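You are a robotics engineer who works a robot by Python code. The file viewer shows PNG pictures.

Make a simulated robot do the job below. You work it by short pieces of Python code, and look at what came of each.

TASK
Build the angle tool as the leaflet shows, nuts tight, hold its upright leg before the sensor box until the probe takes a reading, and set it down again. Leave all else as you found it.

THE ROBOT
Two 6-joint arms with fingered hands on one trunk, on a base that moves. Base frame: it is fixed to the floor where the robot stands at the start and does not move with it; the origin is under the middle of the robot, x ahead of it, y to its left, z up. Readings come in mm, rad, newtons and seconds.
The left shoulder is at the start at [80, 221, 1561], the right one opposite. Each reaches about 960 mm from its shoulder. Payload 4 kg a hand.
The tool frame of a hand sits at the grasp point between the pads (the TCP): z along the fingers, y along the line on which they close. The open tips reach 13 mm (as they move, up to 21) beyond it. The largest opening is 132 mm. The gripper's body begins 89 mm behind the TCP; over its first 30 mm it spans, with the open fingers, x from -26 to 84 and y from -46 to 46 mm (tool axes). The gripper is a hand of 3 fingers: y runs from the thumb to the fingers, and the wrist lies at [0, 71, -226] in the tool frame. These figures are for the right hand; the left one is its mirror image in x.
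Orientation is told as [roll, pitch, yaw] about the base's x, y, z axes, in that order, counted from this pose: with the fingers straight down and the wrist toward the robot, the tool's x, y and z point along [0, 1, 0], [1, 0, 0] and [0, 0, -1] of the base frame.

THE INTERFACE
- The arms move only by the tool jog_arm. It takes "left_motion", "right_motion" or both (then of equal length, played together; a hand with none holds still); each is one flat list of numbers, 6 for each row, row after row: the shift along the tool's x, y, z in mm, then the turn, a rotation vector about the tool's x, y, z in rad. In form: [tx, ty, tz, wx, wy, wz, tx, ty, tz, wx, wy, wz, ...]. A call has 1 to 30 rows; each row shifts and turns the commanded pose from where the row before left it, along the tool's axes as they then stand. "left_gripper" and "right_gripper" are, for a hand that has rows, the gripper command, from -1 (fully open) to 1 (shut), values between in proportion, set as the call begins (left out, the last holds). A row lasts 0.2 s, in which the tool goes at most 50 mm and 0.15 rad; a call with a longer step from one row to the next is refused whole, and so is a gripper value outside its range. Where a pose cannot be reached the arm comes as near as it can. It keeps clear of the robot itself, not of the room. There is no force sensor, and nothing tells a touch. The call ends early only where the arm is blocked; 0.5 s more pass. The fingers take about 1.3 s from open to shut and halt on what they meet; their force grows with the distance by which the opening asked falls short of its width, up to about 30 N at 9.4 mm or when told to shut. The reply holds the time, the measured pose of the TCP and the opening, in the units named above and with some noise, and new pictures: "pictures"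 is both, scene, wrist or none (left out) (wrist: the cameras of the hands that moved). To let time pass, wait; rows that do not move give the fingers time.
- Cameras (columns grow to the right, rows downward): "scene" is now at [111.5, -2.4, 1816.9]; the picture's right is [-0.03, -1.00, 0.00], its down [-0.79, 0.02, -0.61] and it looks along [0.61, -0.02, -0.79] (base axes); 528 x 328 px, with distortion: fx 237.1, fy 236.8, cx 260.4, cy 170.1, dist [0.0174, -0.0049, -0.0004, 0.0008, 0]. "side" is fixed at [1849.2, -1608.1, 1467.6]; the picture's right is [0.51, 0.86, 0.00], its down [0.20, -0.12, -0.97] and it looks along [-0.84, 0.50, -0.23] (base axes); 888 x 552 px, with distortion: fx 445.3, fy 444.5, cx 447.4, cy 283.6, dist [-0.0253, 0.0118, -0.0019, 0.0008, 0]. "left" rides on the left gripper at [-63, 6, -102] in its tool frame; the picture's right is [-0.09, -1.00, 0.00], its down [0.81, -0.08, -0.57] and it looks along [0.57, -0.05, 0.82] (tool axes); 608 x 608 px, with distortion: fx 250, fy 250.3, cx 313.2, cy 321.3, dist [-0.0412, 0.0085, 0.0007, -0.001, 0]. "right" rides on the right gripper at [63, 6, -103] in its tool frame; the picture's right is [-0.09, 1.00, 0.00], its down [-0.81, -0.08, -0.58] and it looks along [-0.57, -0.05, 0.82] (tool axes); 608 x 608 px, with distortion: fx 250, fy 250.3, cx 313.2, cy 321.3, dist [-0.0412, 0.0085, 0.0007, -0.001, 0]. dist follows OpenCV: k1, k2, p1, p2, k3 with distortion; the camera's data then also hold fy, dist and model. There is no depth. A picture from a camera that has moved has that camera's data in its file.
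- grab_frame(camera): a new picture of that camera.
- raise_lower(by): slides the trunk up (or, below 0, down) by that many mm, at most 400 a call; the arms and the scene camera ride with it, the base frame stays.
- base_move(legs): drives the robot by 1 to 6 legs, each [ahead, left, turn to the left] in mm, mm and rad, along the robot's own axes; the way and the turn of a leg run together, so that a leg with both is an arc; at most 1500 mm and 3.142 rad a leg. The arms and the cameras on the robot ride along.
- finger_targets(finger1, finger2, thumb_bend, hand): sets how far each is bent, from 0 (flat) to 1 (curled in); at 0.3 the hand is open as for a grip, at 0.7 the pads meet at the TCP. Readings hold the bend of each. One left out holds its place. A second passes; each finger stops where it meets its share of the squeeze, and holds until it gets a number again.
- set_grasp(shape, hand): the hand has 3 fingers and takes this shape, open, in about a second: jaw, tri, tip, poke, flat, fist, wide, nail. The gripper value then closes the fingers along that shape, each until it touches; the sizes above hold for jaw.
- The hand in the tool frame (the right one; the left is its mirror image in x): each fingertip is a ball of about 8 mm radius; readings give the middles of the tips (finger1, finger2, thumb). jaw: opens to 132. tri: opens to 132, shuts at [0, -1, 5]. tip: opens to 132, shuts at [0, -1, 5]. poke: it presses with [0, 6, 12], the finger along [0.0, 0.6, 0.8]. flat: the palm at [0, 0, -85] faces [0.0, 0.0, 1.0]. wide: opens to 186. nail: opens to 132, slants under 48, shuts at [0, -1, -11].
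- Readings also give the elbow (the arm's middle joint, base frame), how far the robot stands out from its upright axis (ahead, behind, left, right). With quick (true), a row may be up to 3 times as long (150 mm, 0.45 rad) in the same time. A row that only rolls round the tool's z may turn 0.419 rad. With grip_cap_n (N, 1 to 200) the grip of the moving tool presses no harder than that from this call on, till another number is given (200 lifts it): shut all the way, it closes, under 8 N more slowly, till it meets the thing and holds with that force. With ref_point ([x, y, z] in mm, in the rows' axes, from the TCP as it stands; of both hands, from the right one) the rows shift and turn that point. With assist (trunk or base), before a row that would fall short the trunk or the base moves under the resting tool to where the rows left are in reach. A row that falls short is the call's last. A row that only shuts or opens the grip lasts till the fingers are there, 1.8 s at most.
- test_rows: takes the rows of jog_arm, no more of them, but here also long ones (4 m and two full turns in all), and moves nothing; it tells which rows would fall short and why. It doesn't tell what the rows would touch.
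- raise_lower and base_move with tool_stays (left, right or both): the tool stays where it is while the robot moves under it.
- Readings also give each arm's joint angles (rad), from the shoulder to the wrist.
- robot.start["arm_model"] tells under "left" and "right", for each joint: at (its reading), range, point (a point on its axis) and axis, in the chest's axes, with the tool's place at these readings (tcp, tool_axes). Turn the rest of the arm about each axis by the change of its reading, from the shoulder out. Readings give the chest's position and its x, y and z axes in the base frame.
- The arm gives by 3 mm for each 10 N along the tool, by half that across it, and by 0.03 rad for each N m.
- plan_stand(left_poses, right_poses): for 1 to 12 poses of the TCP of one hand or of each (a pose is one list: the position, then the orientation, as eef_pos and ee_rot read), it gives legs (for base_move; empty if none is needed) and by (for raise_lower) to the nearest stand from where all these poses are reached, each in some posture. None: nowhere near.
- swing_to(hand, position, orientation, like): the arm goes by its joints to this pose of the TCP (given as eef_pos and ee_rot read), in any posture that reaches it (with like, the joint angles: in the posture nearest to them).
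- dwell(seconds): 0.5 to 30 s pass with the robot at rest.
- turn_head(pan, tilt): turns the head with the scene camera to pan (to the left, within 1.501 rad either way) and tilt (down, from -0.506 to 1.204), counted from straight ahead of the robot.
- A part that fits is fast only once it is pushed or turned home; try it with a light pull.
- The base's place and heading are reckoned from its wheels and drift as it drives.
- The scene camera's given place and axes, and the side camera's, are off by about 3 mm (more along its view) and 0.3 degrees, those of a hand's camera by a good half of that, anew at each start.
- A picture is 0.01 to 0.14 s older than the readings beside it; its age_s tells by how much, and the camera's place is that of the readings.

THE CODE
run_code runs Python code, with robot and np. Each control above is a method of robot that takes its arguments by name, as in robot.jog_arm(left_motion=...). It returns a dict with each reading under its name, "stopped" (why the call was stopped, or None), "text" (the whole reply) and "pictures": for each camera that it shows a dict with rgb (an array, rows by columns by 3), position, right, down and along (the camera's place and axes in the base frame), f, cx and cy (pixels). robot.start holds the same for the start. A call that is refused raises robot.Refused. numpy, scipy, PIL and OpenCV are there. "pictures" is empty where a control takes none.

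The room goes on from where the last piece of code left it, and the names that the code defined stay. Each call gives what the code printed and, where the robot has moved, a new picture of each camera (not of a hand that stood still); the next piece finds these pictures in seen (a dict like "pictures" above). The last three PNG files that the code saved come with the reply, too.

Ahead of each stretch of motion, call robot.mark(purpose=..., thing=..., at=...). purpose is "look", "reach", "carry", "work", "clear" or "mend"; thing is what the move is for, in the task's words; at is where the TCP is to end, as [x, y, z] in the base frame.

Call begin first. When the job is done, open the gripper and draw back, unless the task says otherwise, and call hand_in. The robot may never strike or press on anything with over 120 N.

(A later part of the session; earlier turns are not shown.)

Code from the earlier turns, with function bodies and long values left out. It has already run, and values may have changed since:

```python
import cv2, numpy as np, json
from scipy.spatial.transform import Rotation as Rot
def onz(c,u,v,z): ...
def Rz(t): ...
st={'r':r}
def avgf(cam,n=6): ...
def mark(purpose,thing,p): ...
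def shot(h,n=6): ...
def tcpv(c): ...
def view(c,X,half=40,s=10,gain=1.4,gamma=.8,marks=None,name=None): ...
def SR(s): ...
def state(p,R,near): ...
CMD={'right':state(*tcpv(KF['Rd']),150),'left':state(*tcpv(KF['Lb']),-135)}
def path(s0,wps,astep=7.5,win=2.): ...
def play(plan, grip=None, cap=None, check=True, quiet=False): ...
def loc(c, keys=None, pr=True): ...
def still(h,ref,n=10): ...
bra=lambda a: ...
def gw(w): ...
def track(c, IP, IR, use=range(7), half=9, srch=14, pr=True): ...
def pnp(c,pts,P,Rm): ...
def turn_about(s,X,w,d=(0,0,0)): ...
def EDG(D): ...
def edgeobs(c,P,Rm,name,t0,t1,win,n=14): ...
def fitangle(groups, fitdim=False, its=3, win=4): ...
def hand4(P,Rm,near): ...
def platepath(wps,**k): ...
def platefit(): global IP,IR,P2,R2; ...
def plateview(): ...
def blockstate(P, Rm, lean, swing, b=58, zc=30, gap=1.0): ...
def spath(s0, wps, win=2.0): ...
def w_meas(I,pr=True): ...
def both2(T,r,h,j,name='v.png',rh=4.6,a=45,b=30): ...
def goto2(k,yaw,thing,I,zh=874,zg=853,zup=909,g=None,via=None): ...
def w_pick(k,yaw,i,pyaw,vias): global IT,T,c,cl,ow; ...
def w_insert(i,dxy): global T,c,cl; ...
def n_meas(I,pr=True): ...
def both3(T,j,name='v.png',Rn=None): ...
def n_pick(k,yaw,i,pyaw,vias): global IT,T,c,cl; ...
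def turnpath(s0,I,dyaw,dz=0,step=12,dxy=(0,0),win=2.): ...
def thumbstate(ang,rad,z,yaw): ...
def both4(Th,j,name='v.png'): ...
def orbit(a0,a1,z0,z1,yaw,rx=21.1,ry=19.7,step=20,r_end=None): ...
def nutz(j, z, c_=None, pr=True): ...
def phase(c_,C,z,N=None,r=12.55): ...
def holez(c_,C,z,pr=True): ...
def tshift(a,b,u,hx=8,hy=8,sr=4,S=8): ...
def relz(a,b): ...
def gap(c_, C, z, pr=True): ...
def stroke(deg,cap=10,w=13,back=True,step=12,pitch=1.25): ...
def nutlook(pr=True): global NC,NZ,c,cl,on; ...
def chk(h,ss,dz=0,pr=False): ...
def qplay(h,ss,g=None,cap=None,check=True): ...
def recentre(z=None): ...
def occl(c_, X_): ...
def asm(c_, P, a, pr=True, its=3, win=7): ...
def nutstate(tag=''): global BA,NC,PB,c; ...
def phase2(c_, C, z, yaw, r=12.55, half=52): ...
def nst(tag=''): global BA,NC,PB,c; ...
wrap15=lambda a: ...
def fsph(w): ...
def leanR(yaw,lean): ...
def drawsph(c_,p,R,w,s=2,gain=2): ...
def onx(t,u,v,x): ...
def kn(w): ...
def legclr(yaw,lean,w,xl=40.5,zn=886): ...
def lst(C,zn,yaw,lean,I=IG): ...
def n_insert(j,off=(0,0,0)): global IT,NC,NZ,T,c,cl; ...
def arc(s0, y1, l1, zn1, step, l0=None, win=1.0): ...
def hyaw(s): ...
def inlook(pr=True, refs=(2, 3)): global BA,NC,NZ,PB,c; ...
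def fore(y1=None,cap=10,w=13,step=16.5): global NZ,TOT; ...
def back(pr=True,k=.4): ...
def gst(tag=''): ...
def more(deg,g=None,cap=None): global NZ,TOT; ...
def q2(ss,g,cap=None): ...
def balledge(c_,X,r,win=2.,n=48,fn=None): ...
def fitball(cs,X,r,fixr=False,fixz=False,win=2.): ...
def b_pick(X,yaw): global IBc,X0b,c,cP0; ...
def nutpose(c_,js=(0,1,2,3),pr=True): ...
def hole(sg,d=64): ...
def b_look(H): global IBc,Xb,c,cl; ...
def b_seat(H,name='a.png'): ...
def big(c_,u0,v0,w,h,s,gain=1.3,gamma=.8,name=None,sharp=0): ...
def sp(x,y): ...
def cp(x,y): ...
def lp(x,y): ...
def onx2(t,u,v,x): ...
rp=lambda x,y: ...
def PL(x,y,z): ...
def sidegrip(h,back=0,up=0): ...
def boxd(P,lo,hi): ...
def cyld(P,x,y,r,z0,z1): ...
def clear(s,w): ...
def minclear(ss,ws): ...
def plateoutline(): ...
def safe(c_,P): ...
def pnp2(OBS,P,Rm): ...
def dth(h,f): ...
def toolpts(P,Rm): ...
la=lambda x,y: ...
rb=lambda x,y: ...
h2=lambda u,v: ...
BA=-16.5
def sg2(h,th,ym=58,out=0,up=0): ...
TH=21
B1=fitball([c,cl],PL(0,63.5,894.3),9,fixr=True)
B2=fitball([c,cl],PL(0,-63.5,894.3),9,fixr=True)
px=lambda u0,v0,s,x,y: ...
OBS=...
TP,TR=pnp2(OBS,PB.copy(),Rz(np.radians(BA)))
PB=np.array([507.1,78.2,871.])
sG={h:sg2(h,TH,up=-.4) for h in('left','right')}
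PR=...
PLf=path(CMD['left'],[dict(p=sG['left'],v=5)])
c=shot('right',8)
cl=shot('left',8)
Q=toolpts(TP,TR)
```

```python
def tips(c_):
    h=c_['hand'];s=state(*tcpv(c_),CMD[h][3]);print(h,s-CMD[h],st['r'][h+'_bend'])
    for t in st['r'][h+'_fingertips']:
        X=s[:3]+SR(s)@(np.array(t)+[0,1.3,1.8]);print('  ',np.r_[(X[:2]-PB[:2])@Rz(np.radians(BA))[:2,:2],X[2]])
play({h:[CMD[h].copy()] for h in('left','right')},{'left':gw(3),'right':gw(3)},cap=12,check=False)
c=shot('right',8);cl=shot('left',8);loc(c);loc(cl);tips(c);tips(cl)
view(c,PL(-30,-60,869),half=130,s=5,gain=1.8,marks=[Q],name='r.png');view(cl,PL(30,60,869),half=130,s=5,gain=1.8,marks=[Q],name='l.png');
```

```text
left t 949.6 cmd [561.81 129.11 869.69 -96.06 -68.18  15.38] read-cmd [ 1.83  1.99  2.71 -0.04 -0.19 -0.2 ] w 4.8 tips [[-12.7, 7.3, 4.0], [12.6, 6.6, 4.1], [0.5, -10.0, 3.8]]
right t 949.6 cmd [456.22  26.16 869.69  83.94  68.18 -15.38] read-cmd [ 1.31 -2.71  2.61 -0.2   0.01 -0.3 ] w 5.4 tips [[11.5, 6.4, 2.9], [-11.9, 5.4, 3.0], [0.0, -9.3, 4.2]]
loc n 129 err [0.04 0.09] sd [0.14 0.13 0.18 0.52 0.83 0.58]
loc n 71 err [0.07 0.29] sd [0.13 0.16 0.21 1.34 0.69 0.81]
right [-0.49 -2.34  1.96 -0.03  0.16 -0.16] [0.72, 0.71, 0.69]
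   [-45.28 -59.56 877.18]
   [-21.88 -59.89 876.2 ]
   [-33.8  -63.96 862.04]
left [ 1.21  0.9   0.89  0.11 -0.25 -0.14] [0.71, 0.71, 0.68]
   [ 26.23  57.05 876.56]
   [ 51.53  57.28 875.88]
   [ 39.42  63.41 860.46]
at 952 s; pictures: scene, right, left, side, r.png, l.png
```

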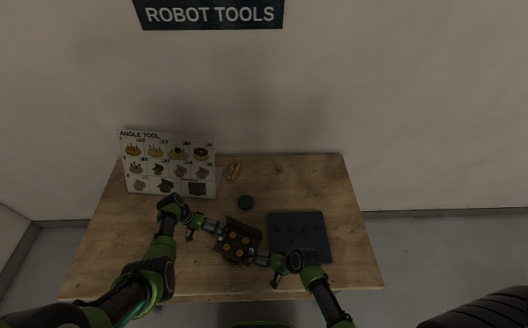

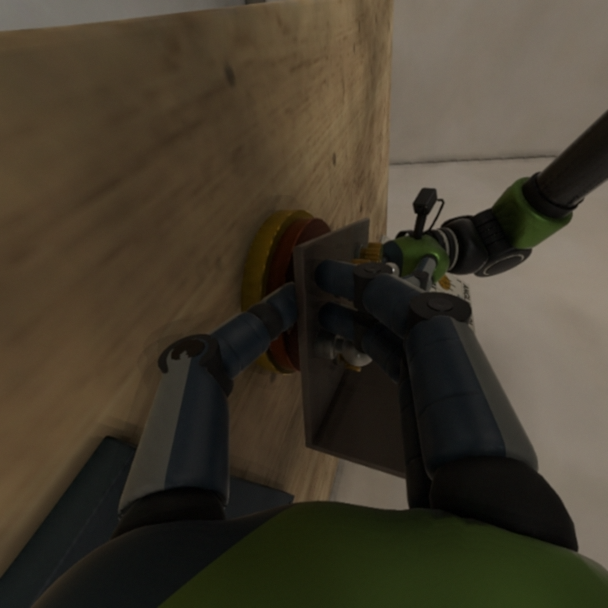

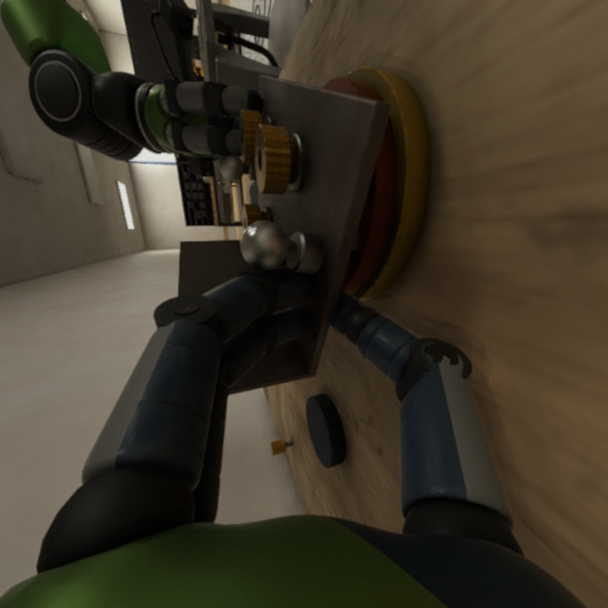

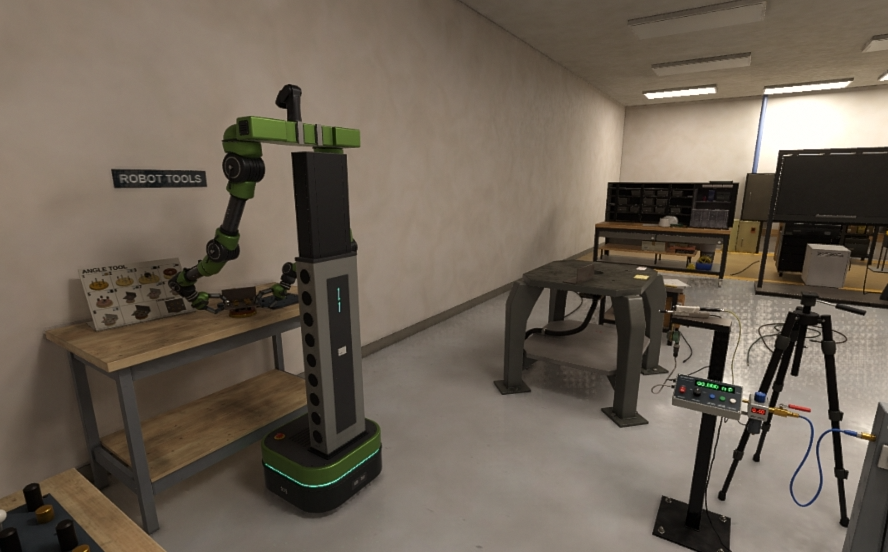

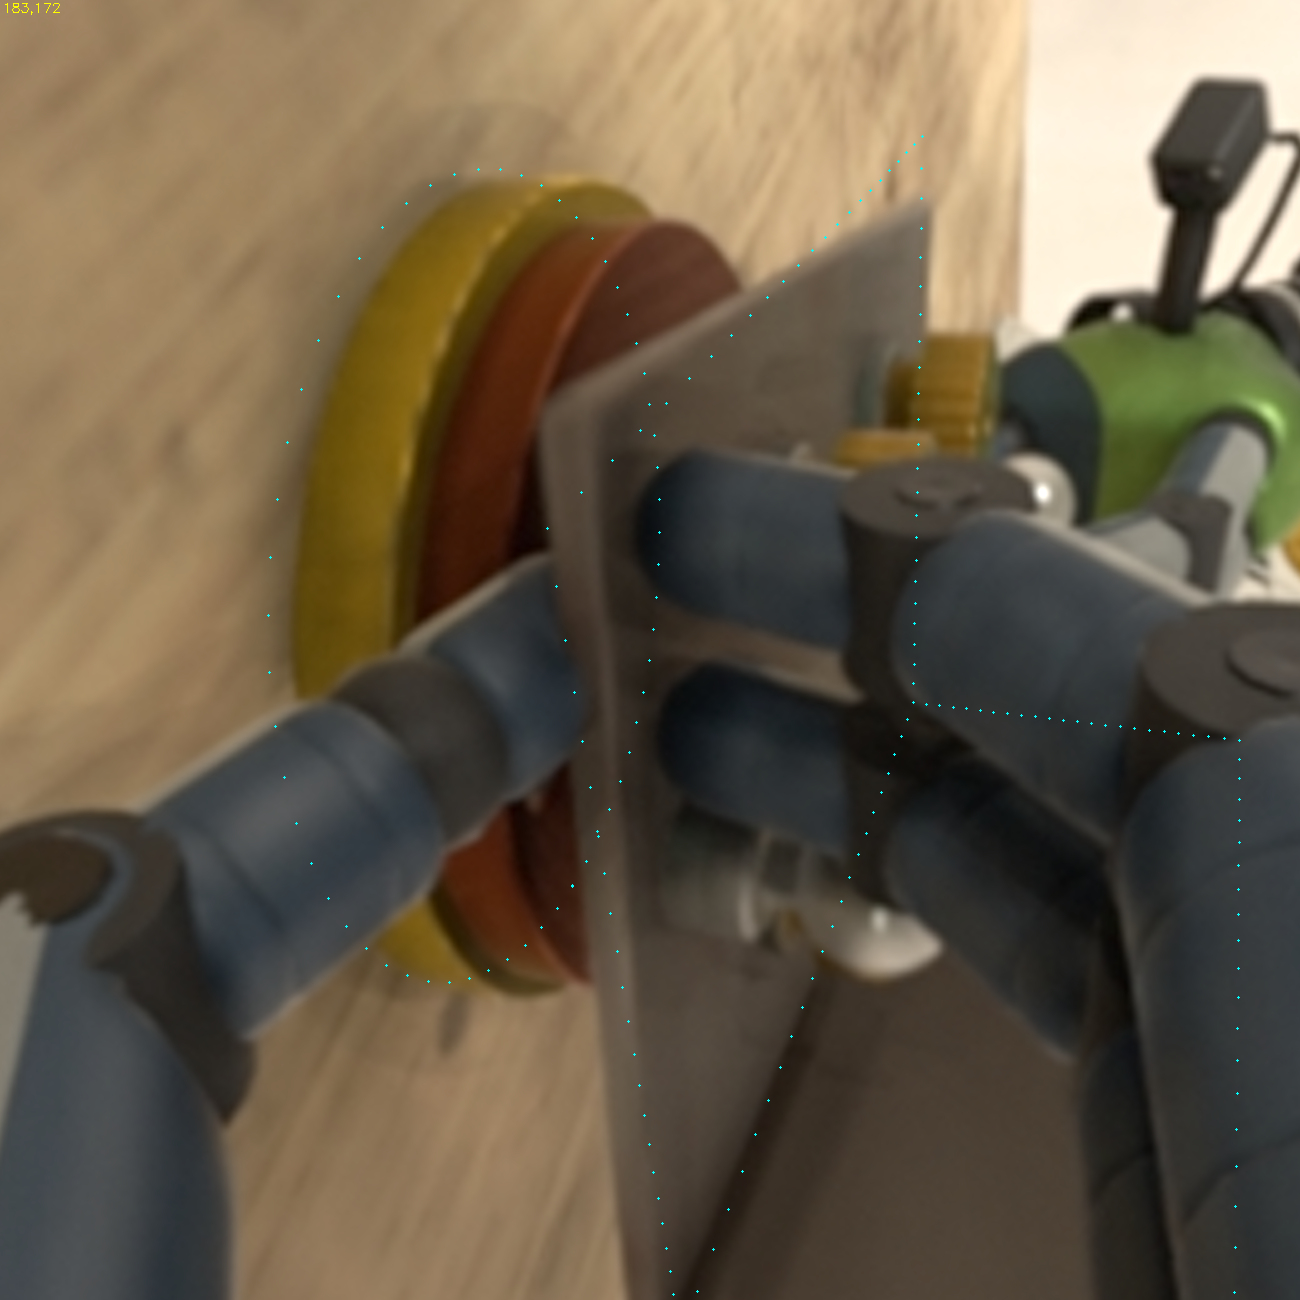

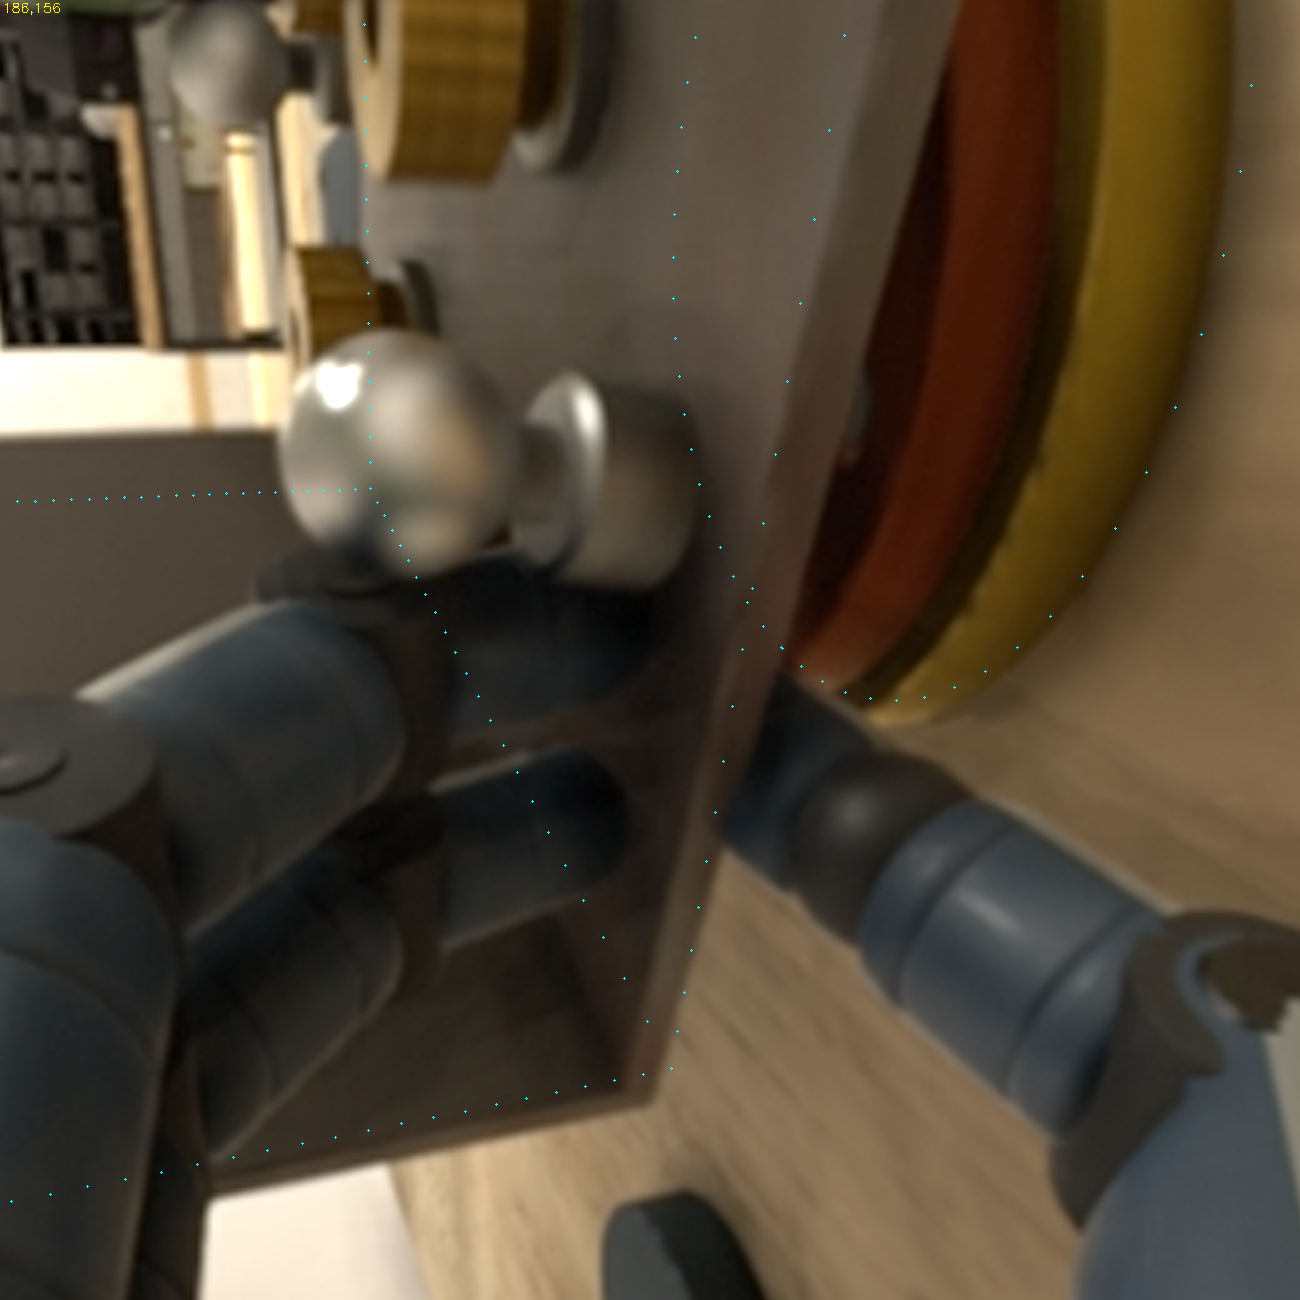

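```python
c0,cl0=c,cl
c=shot('right',8);cl=shot('left',8);loc(c);loc(cl);print(tcpv(c)[0]-tcpv(c0)[0],tcpv(cl)[0]-tcpv(cl0)[0])
view(c,PL(-30,-60,869),half=130,s=5,gain=1.8,name='r.png');big(cl,150,40,300,380,4,gain=1.8,name='l.png')
sc=avgf('scene',6);big(sc,190,195,110,85,12,gain=2,name='s.png')
print(np.abs(c['f32']-c0['f32'])[200:480,230:460].mean(),np.abs(cl['f32']-cl0['f32'])[60:400,170:430].mean())
```

```text
loc n 137 err [0.04 0.09] sd [0.14 0.13 0.19 0.53 0.84 0.6 ]
loc n 83 err [0.09 0.18] sd [0.13 0.12 0.2  1.25 0.52 0.68]
[-0.06  0.83 -0.31] [-0.44 -0.67 -0.63]
5.683321 9.643149
at 963 s; pictures: r.png, l.png, s.png
```

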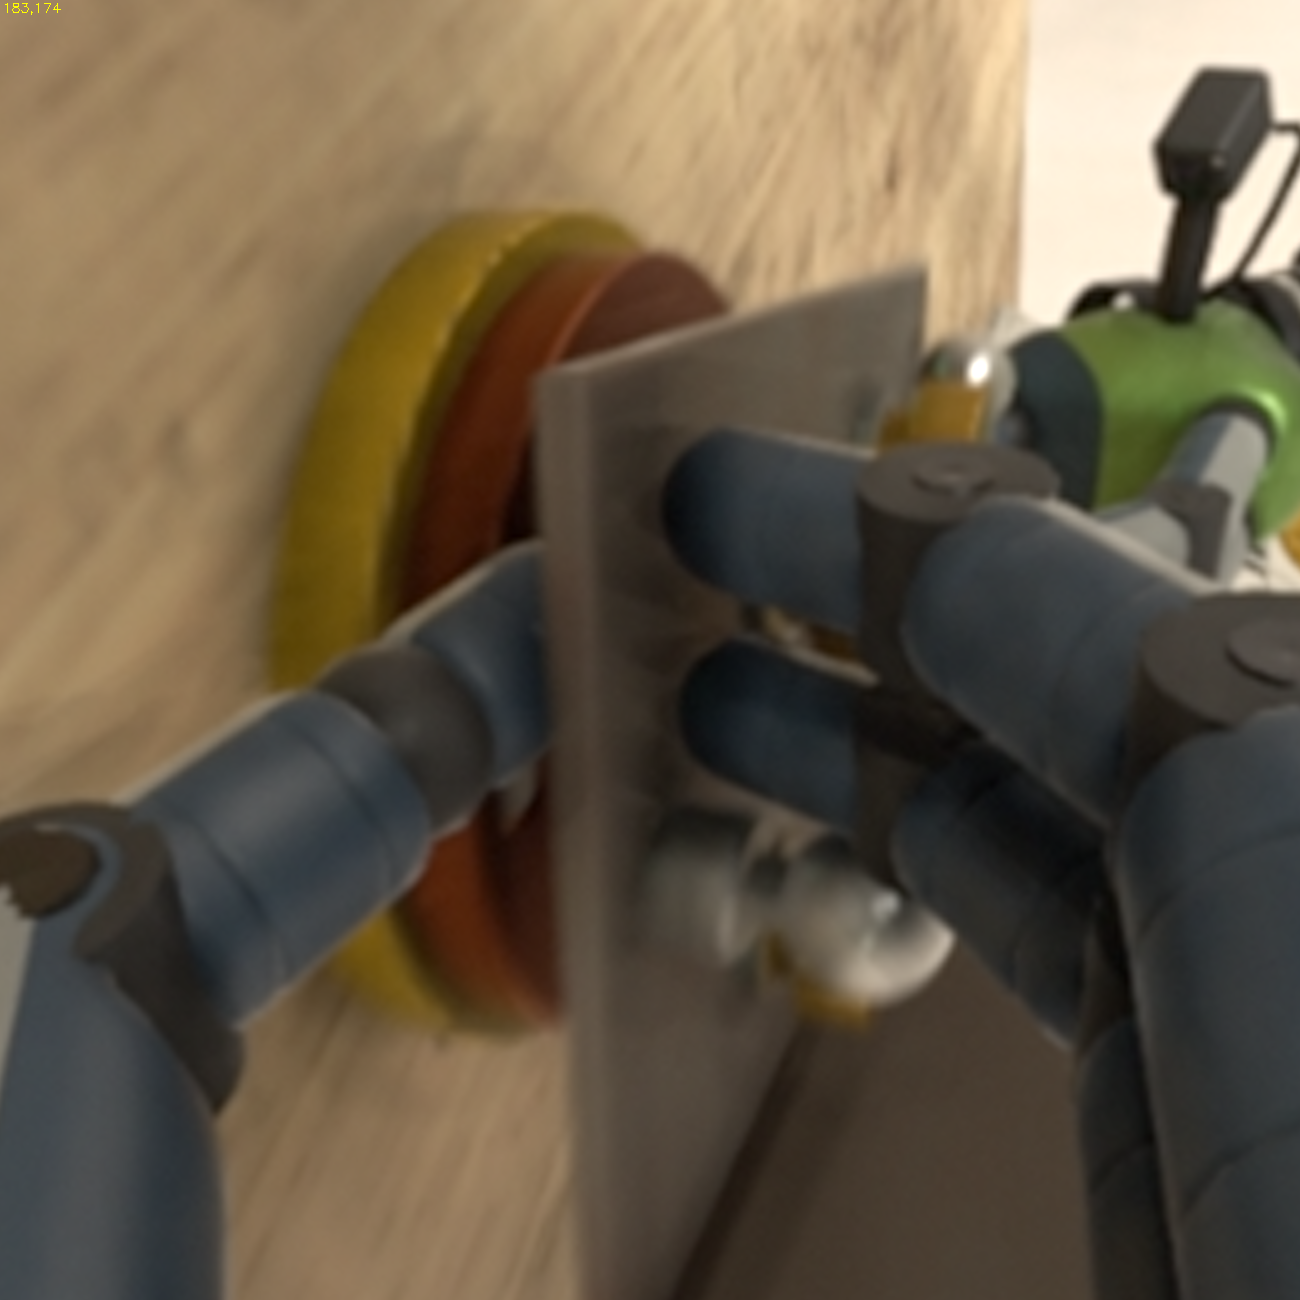

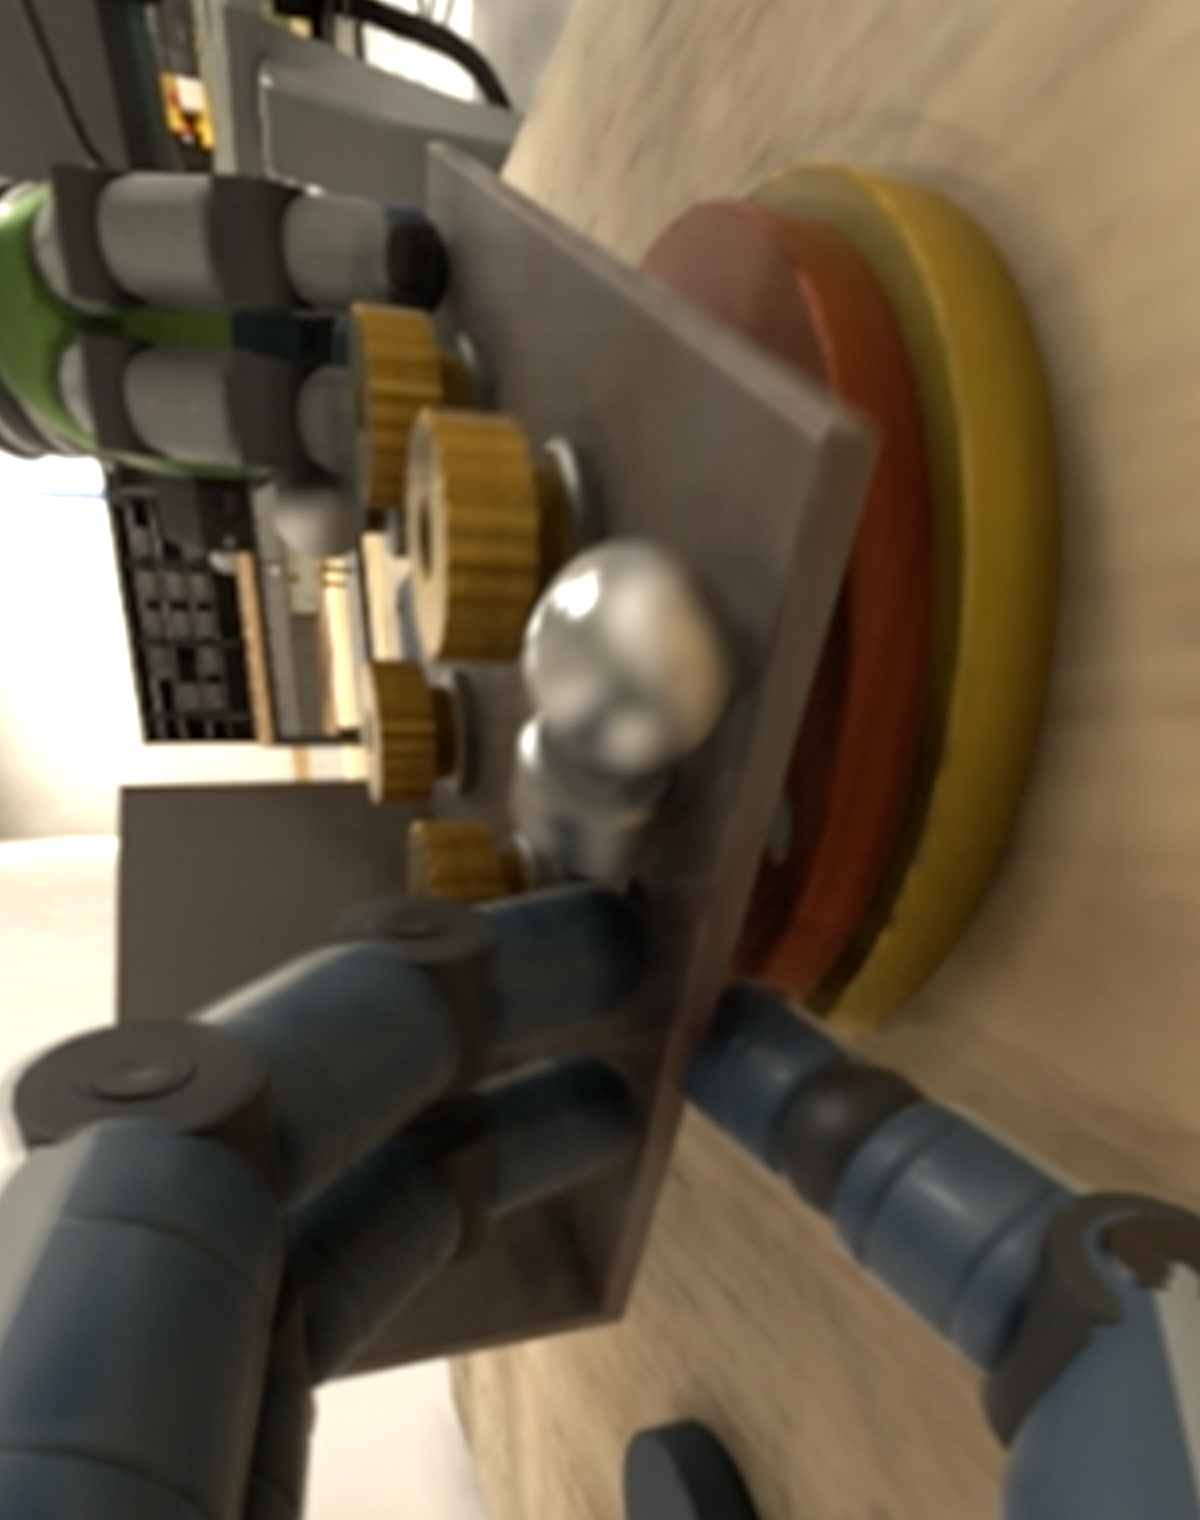

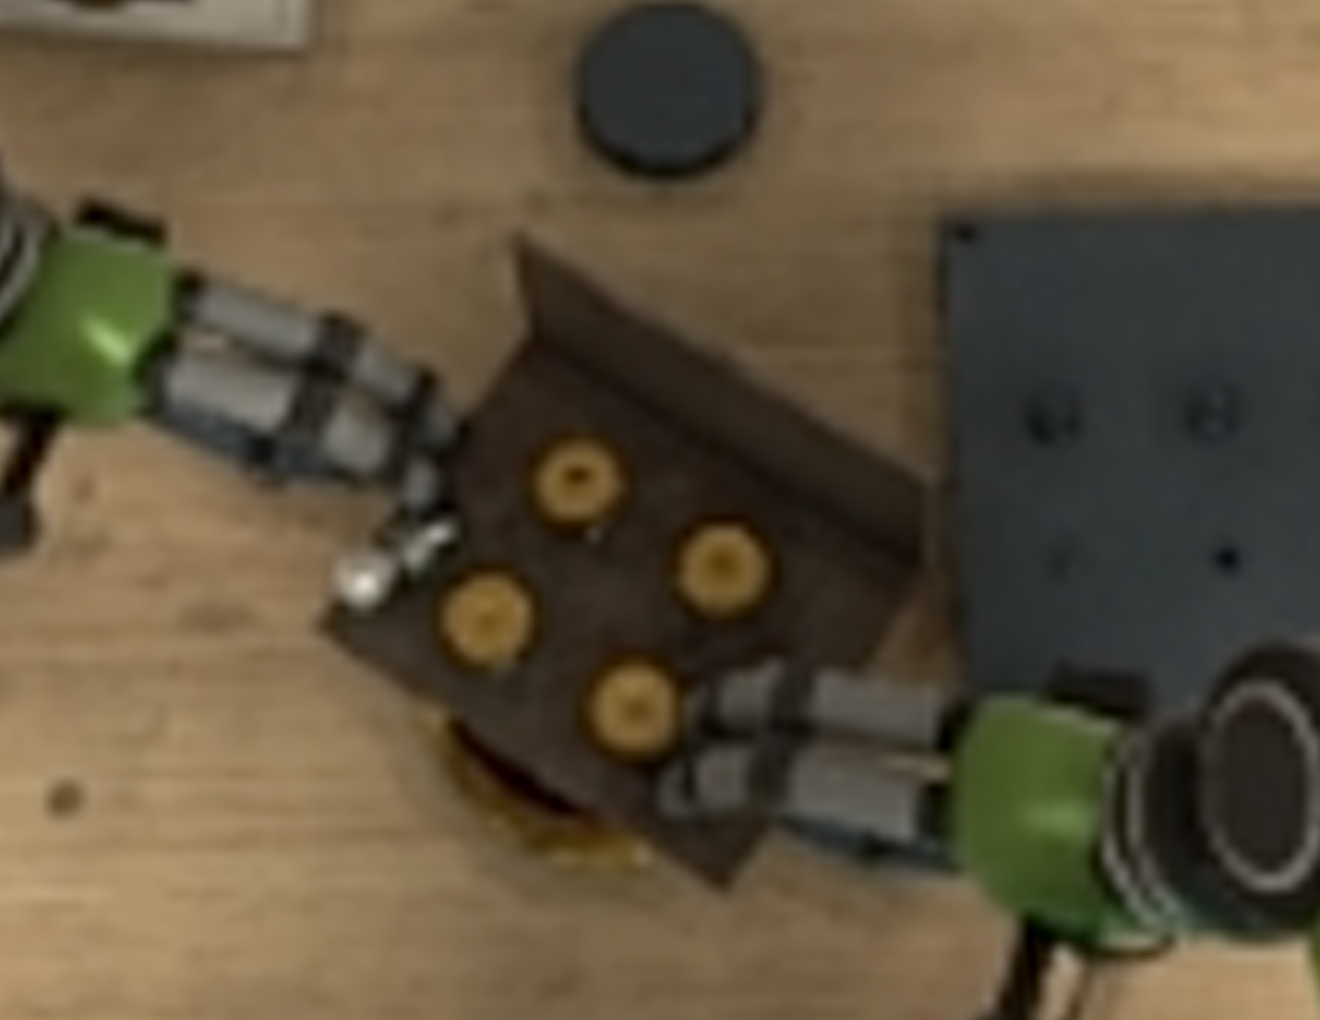

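```python
mark('mend','angle tool (creeping in the pinch)',CMD['right'][:3])
play({h:[CMD[h].copy()] for h in('left','right')},{'left':gw(16),'right':gw(16)},cap=200,check=False)
c=shot('right',6);cl=shot('left',6);loc(c);loc(cl);tips(c);tips(cl)
big(c,170,160,300,330,4,gain=1.8,name='r.png');big(cl,150,40,300,380,4,gain=1.8,name='l.png')
sc=avgf('scene',6);big(sc,190,195,110,85,12,gain=2,name='s.png')
```

```text
left t 964.5 cmd [561.81 129.11 869.69 -96.06 -68.18  15.38] read-cmd [-0.09 -3.22  1.21  0.08 -0.24 -0.18] w 15.6 tips [[-12.6, 16.1, 5.5], [12.3, 15.7, 4.7], [-0.5, -17.2, 3.8]]
right t 964.5 cmd [456.22  26.16 869.69  83.94  68.18 -15.38] read-cmd [ 3.69 -1.27  1.61 -0.21 -0.05 -0.29] w 16.8 tips [[11.3, 15.6, 4.8], [-12.1, 12.9, 4.1], [0.1, -17.6, 4.3]]
loc n 138 err [0.05 0.11] sd [0.14 0.13 0.18 0.52 0.83 0.59]
loc n 91 err [0.08 0.19] sd [0.12 0.12 0.19 1.24 0.51 0.68]
right [ 1.03 -1.34  1.37 -0.15  0.01 -0.13] [0.65, 0.68, 0.65]
   [-43.87 -53.09 884.5 ]
   [-20.48 -54.79 882.19]
   [-32.76 -65.48 853.66]
left [ 0.33 -1.38 -0.49  0.1  -0.14 -0.11] [0.65, 0.65, 0.65]
   [ 26.14  50.07 882.86]
   [ 51.04  51.02 882.77]
   [ 38.2   63.55 852.35]
at 965 s; pictures: scene, right, left, side, r.png, l.png, s.png
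```

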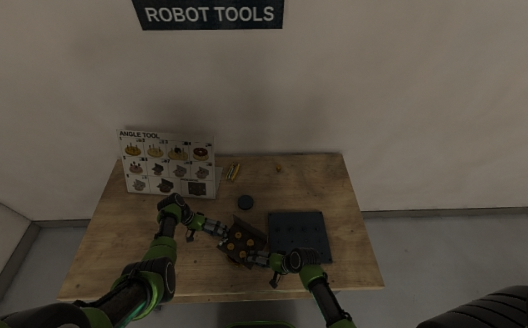

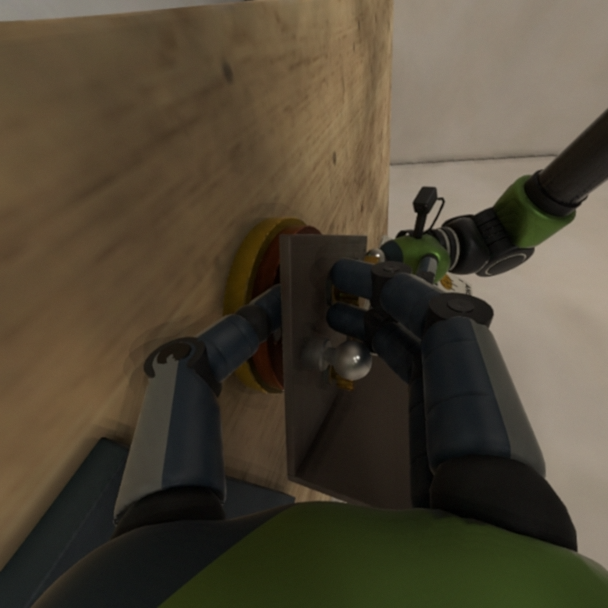

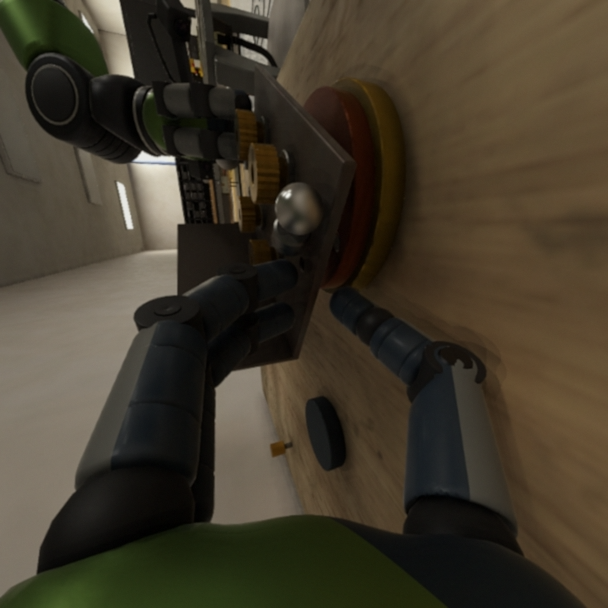

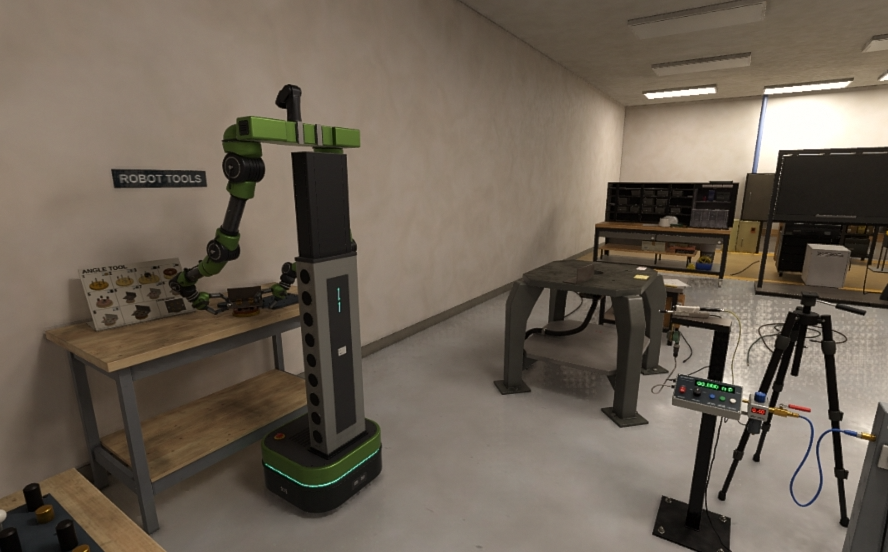

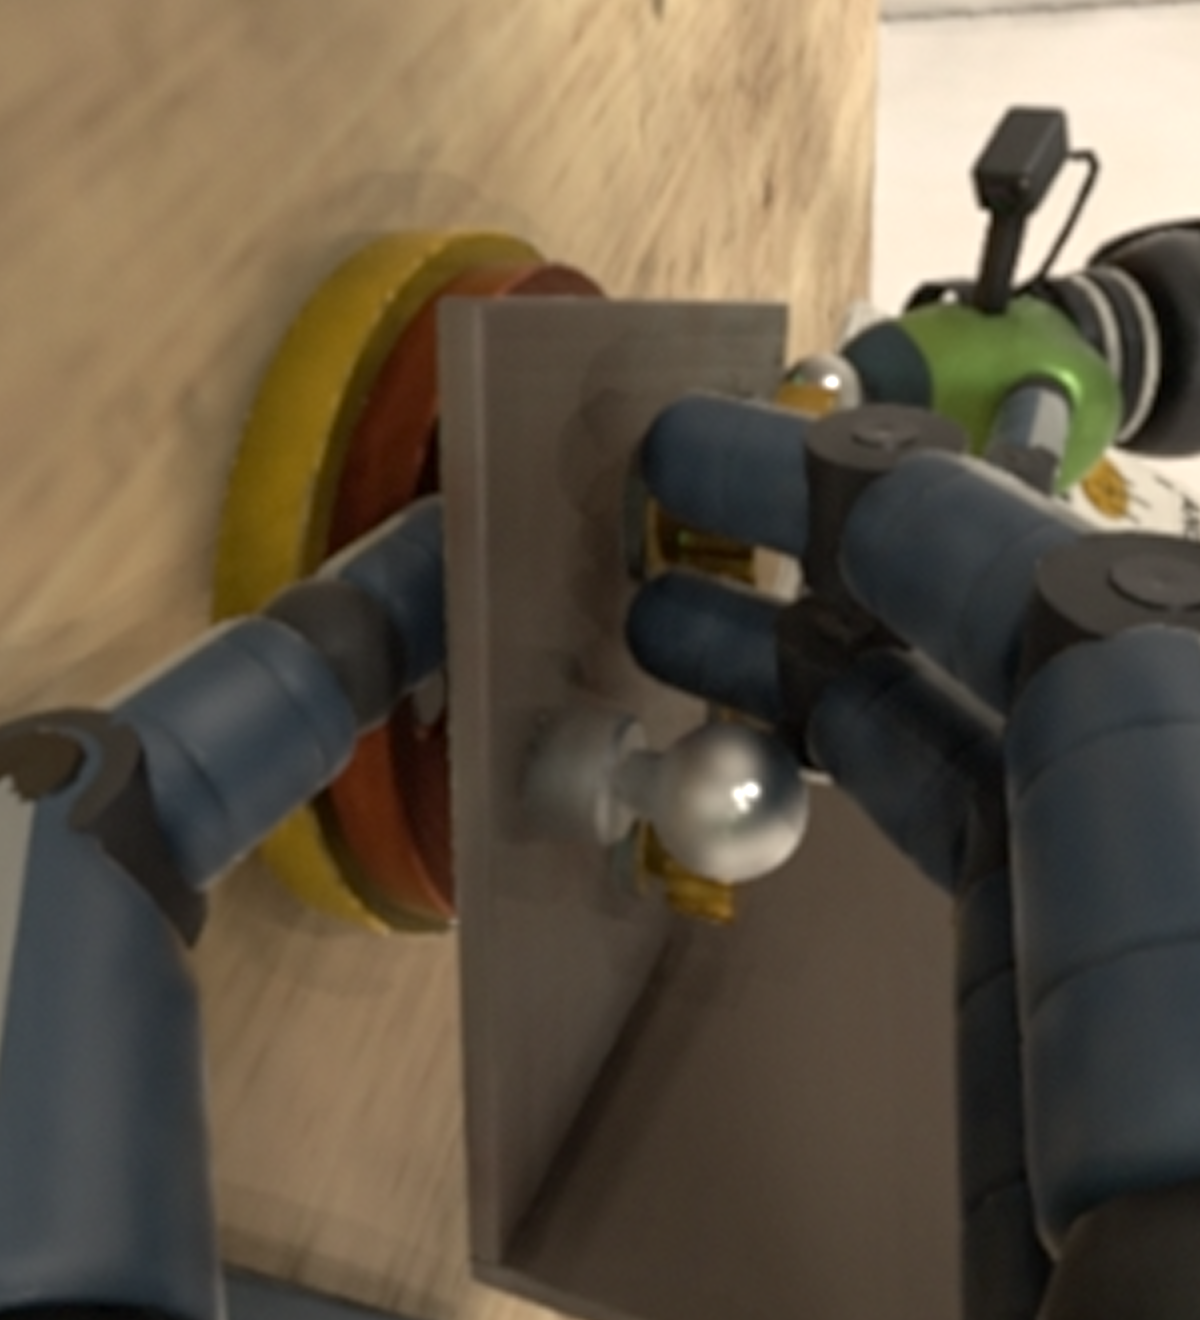

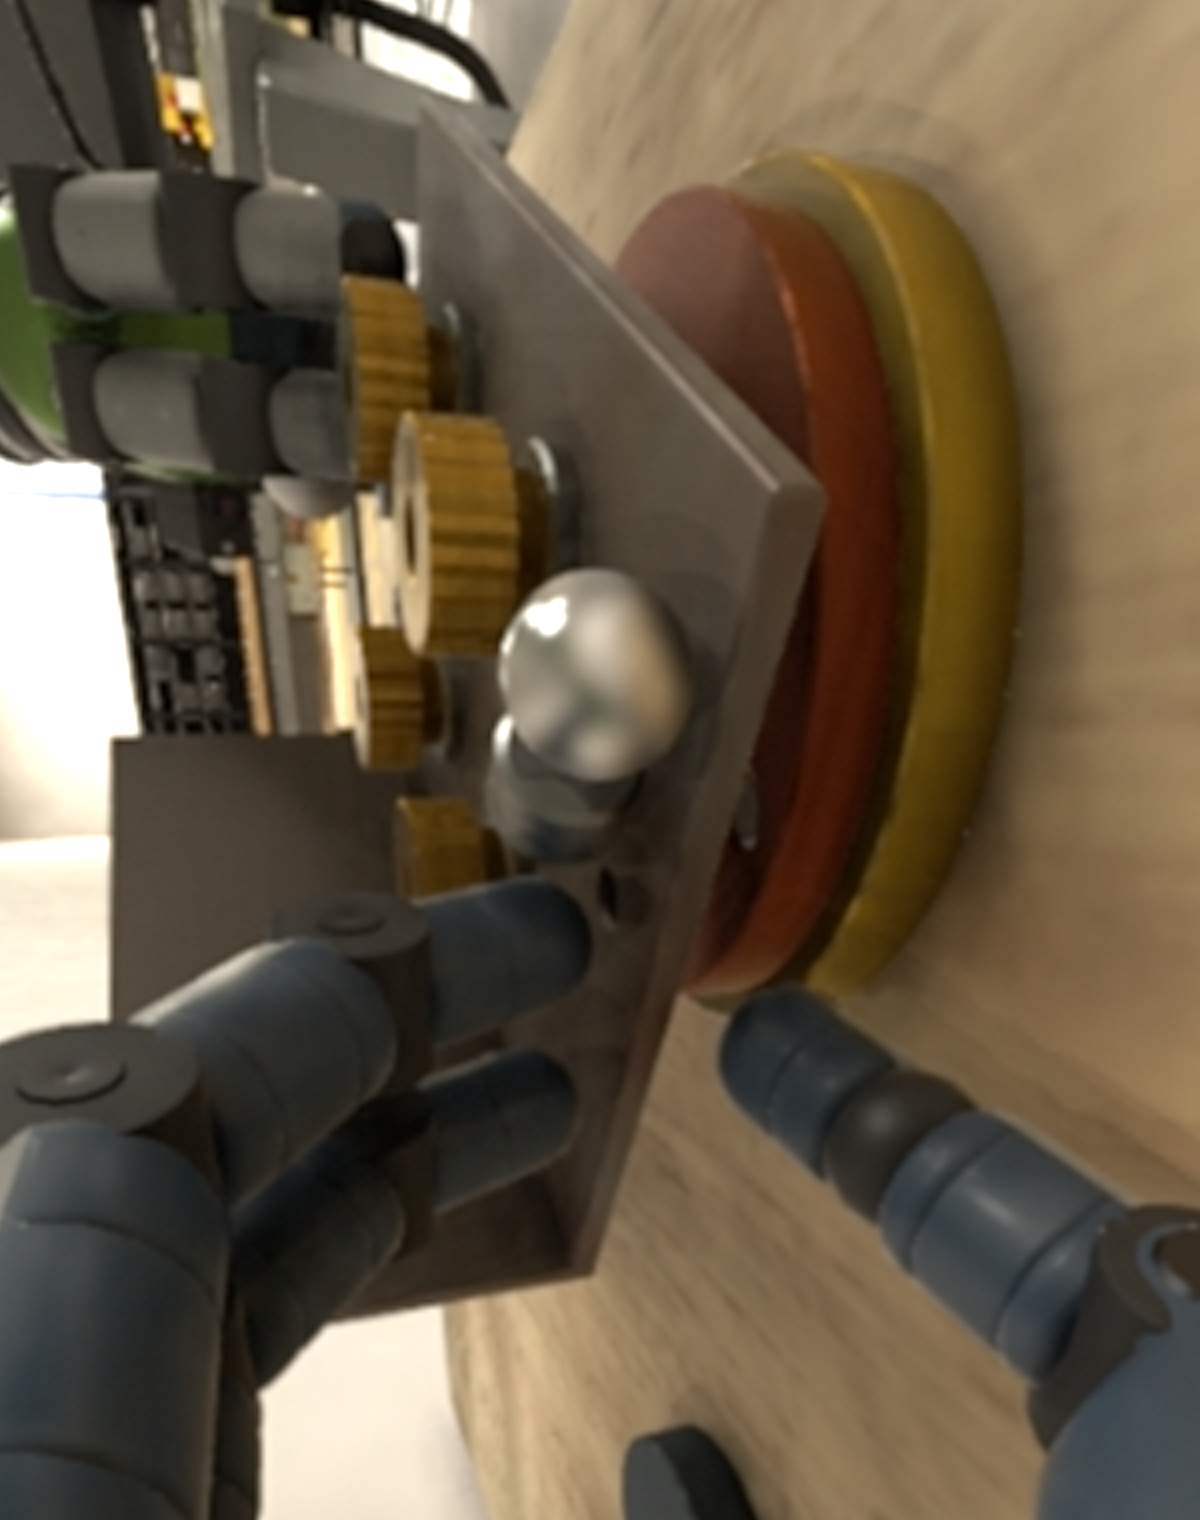

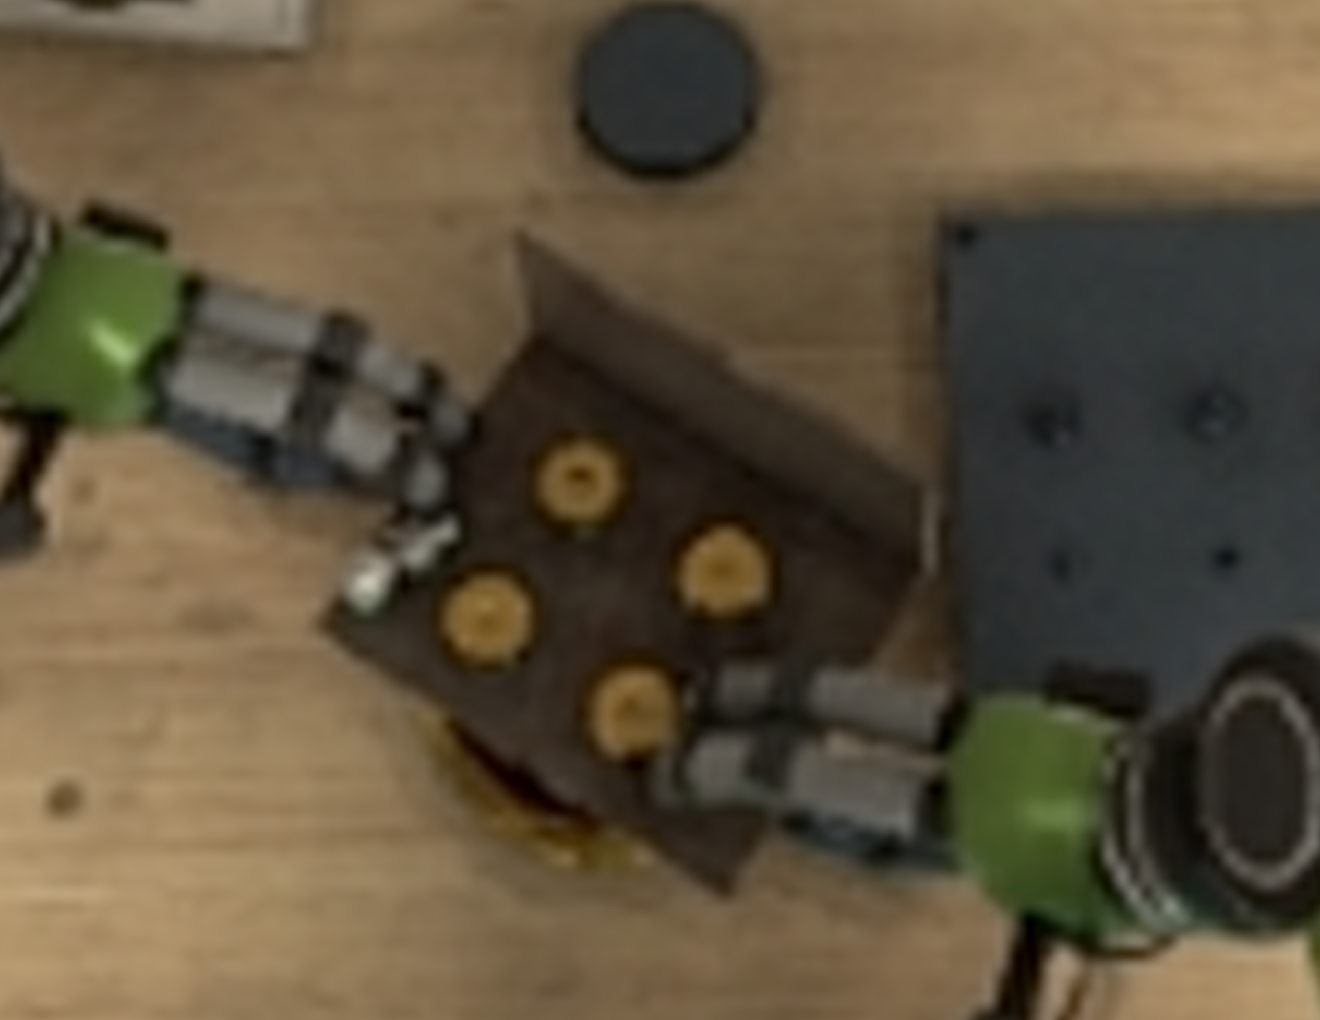

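```python
c0,cl0=c,cl
c=still('right',c,10);cl=still('left',cl,10)
print(np.abs(c['f32']-c0['f32'])[200:480,230:460].mean(),np.abs(cl['f32']-cl0['f32'])[60:400,170:430].mean())
OBS=[(c,(-53.6,-79.6,0),px(170,160,4,482,300)),(c,(-53.6,79.6,0),px(170,160,4,785,305)),(c,(71.2,-79.6,-4.5),px(170,160,4,472,1280)),
(cl,(-53.6,79.6,0),px(150,40,4,778,487)),(cl,(-53.6,-79.6,0),px(150,40,4,420,105)),(cl,(66.5,-79.6,69.6),px(150,40,4,112,740)),(cl,(71.2,79.6,-4.5),px(150,40,4,594,1275))]
TP,TR=pnp2(OBS,PB.copy(),Rz(np.radians(-32)))
PB=np.r_[TP[:2],871.];BA=np.degrees(Rot.from_matrix(TR).as_euler('ZYX'))[0]
inP=lambda X:np.r_[(np.array(X)[:2]-PB[:2])@Rz(np.radians(BA))[:2,:2],X[2]]
tips(c);tips(cl)
Q=toolpts(TP,TR)
B2=fitball([c],PL(0,-63.5,894.3),9,fixr=True);print('right ball',inP(B2),B2[3:])
Bl=onz(cl,px(150,40,4,594,672),880);print(Bl)
view(c,PL(0,-63,885),half=70,s=9,gain=2.2,marks=[Q,(PL(0,-63.5,894),(255,0,0))],name='r.png');view(cl,PL(-15,63,878),half=80,s=8,gain=2.2,marks=[Q,(PL(0,63.5,871),(255,0,0))],name='l.png')
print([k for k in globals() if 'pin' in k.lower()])
```

```text
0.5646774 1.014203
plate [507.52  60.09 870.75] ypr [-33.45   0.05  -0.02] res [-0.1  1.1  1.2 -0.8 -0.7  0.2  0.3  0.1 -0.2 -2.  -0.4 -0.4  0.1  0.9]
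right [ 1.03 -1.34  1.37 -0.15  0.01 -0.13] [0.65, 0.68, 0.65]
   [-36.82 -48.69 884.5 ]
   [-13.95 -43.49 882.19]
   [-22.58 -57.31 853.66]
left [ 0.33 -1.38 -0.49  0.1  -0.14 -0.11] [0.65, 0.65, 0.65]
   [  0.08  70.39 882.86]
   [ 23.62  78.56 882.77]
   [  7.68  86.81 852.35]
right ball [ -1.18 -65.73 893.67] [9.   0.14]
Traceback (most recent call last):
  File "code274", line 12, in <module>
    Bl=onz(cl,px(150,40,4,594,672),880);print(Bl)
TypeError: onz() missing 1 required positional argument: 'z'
at 965 s; pictures: none, as the robot has not moved
```

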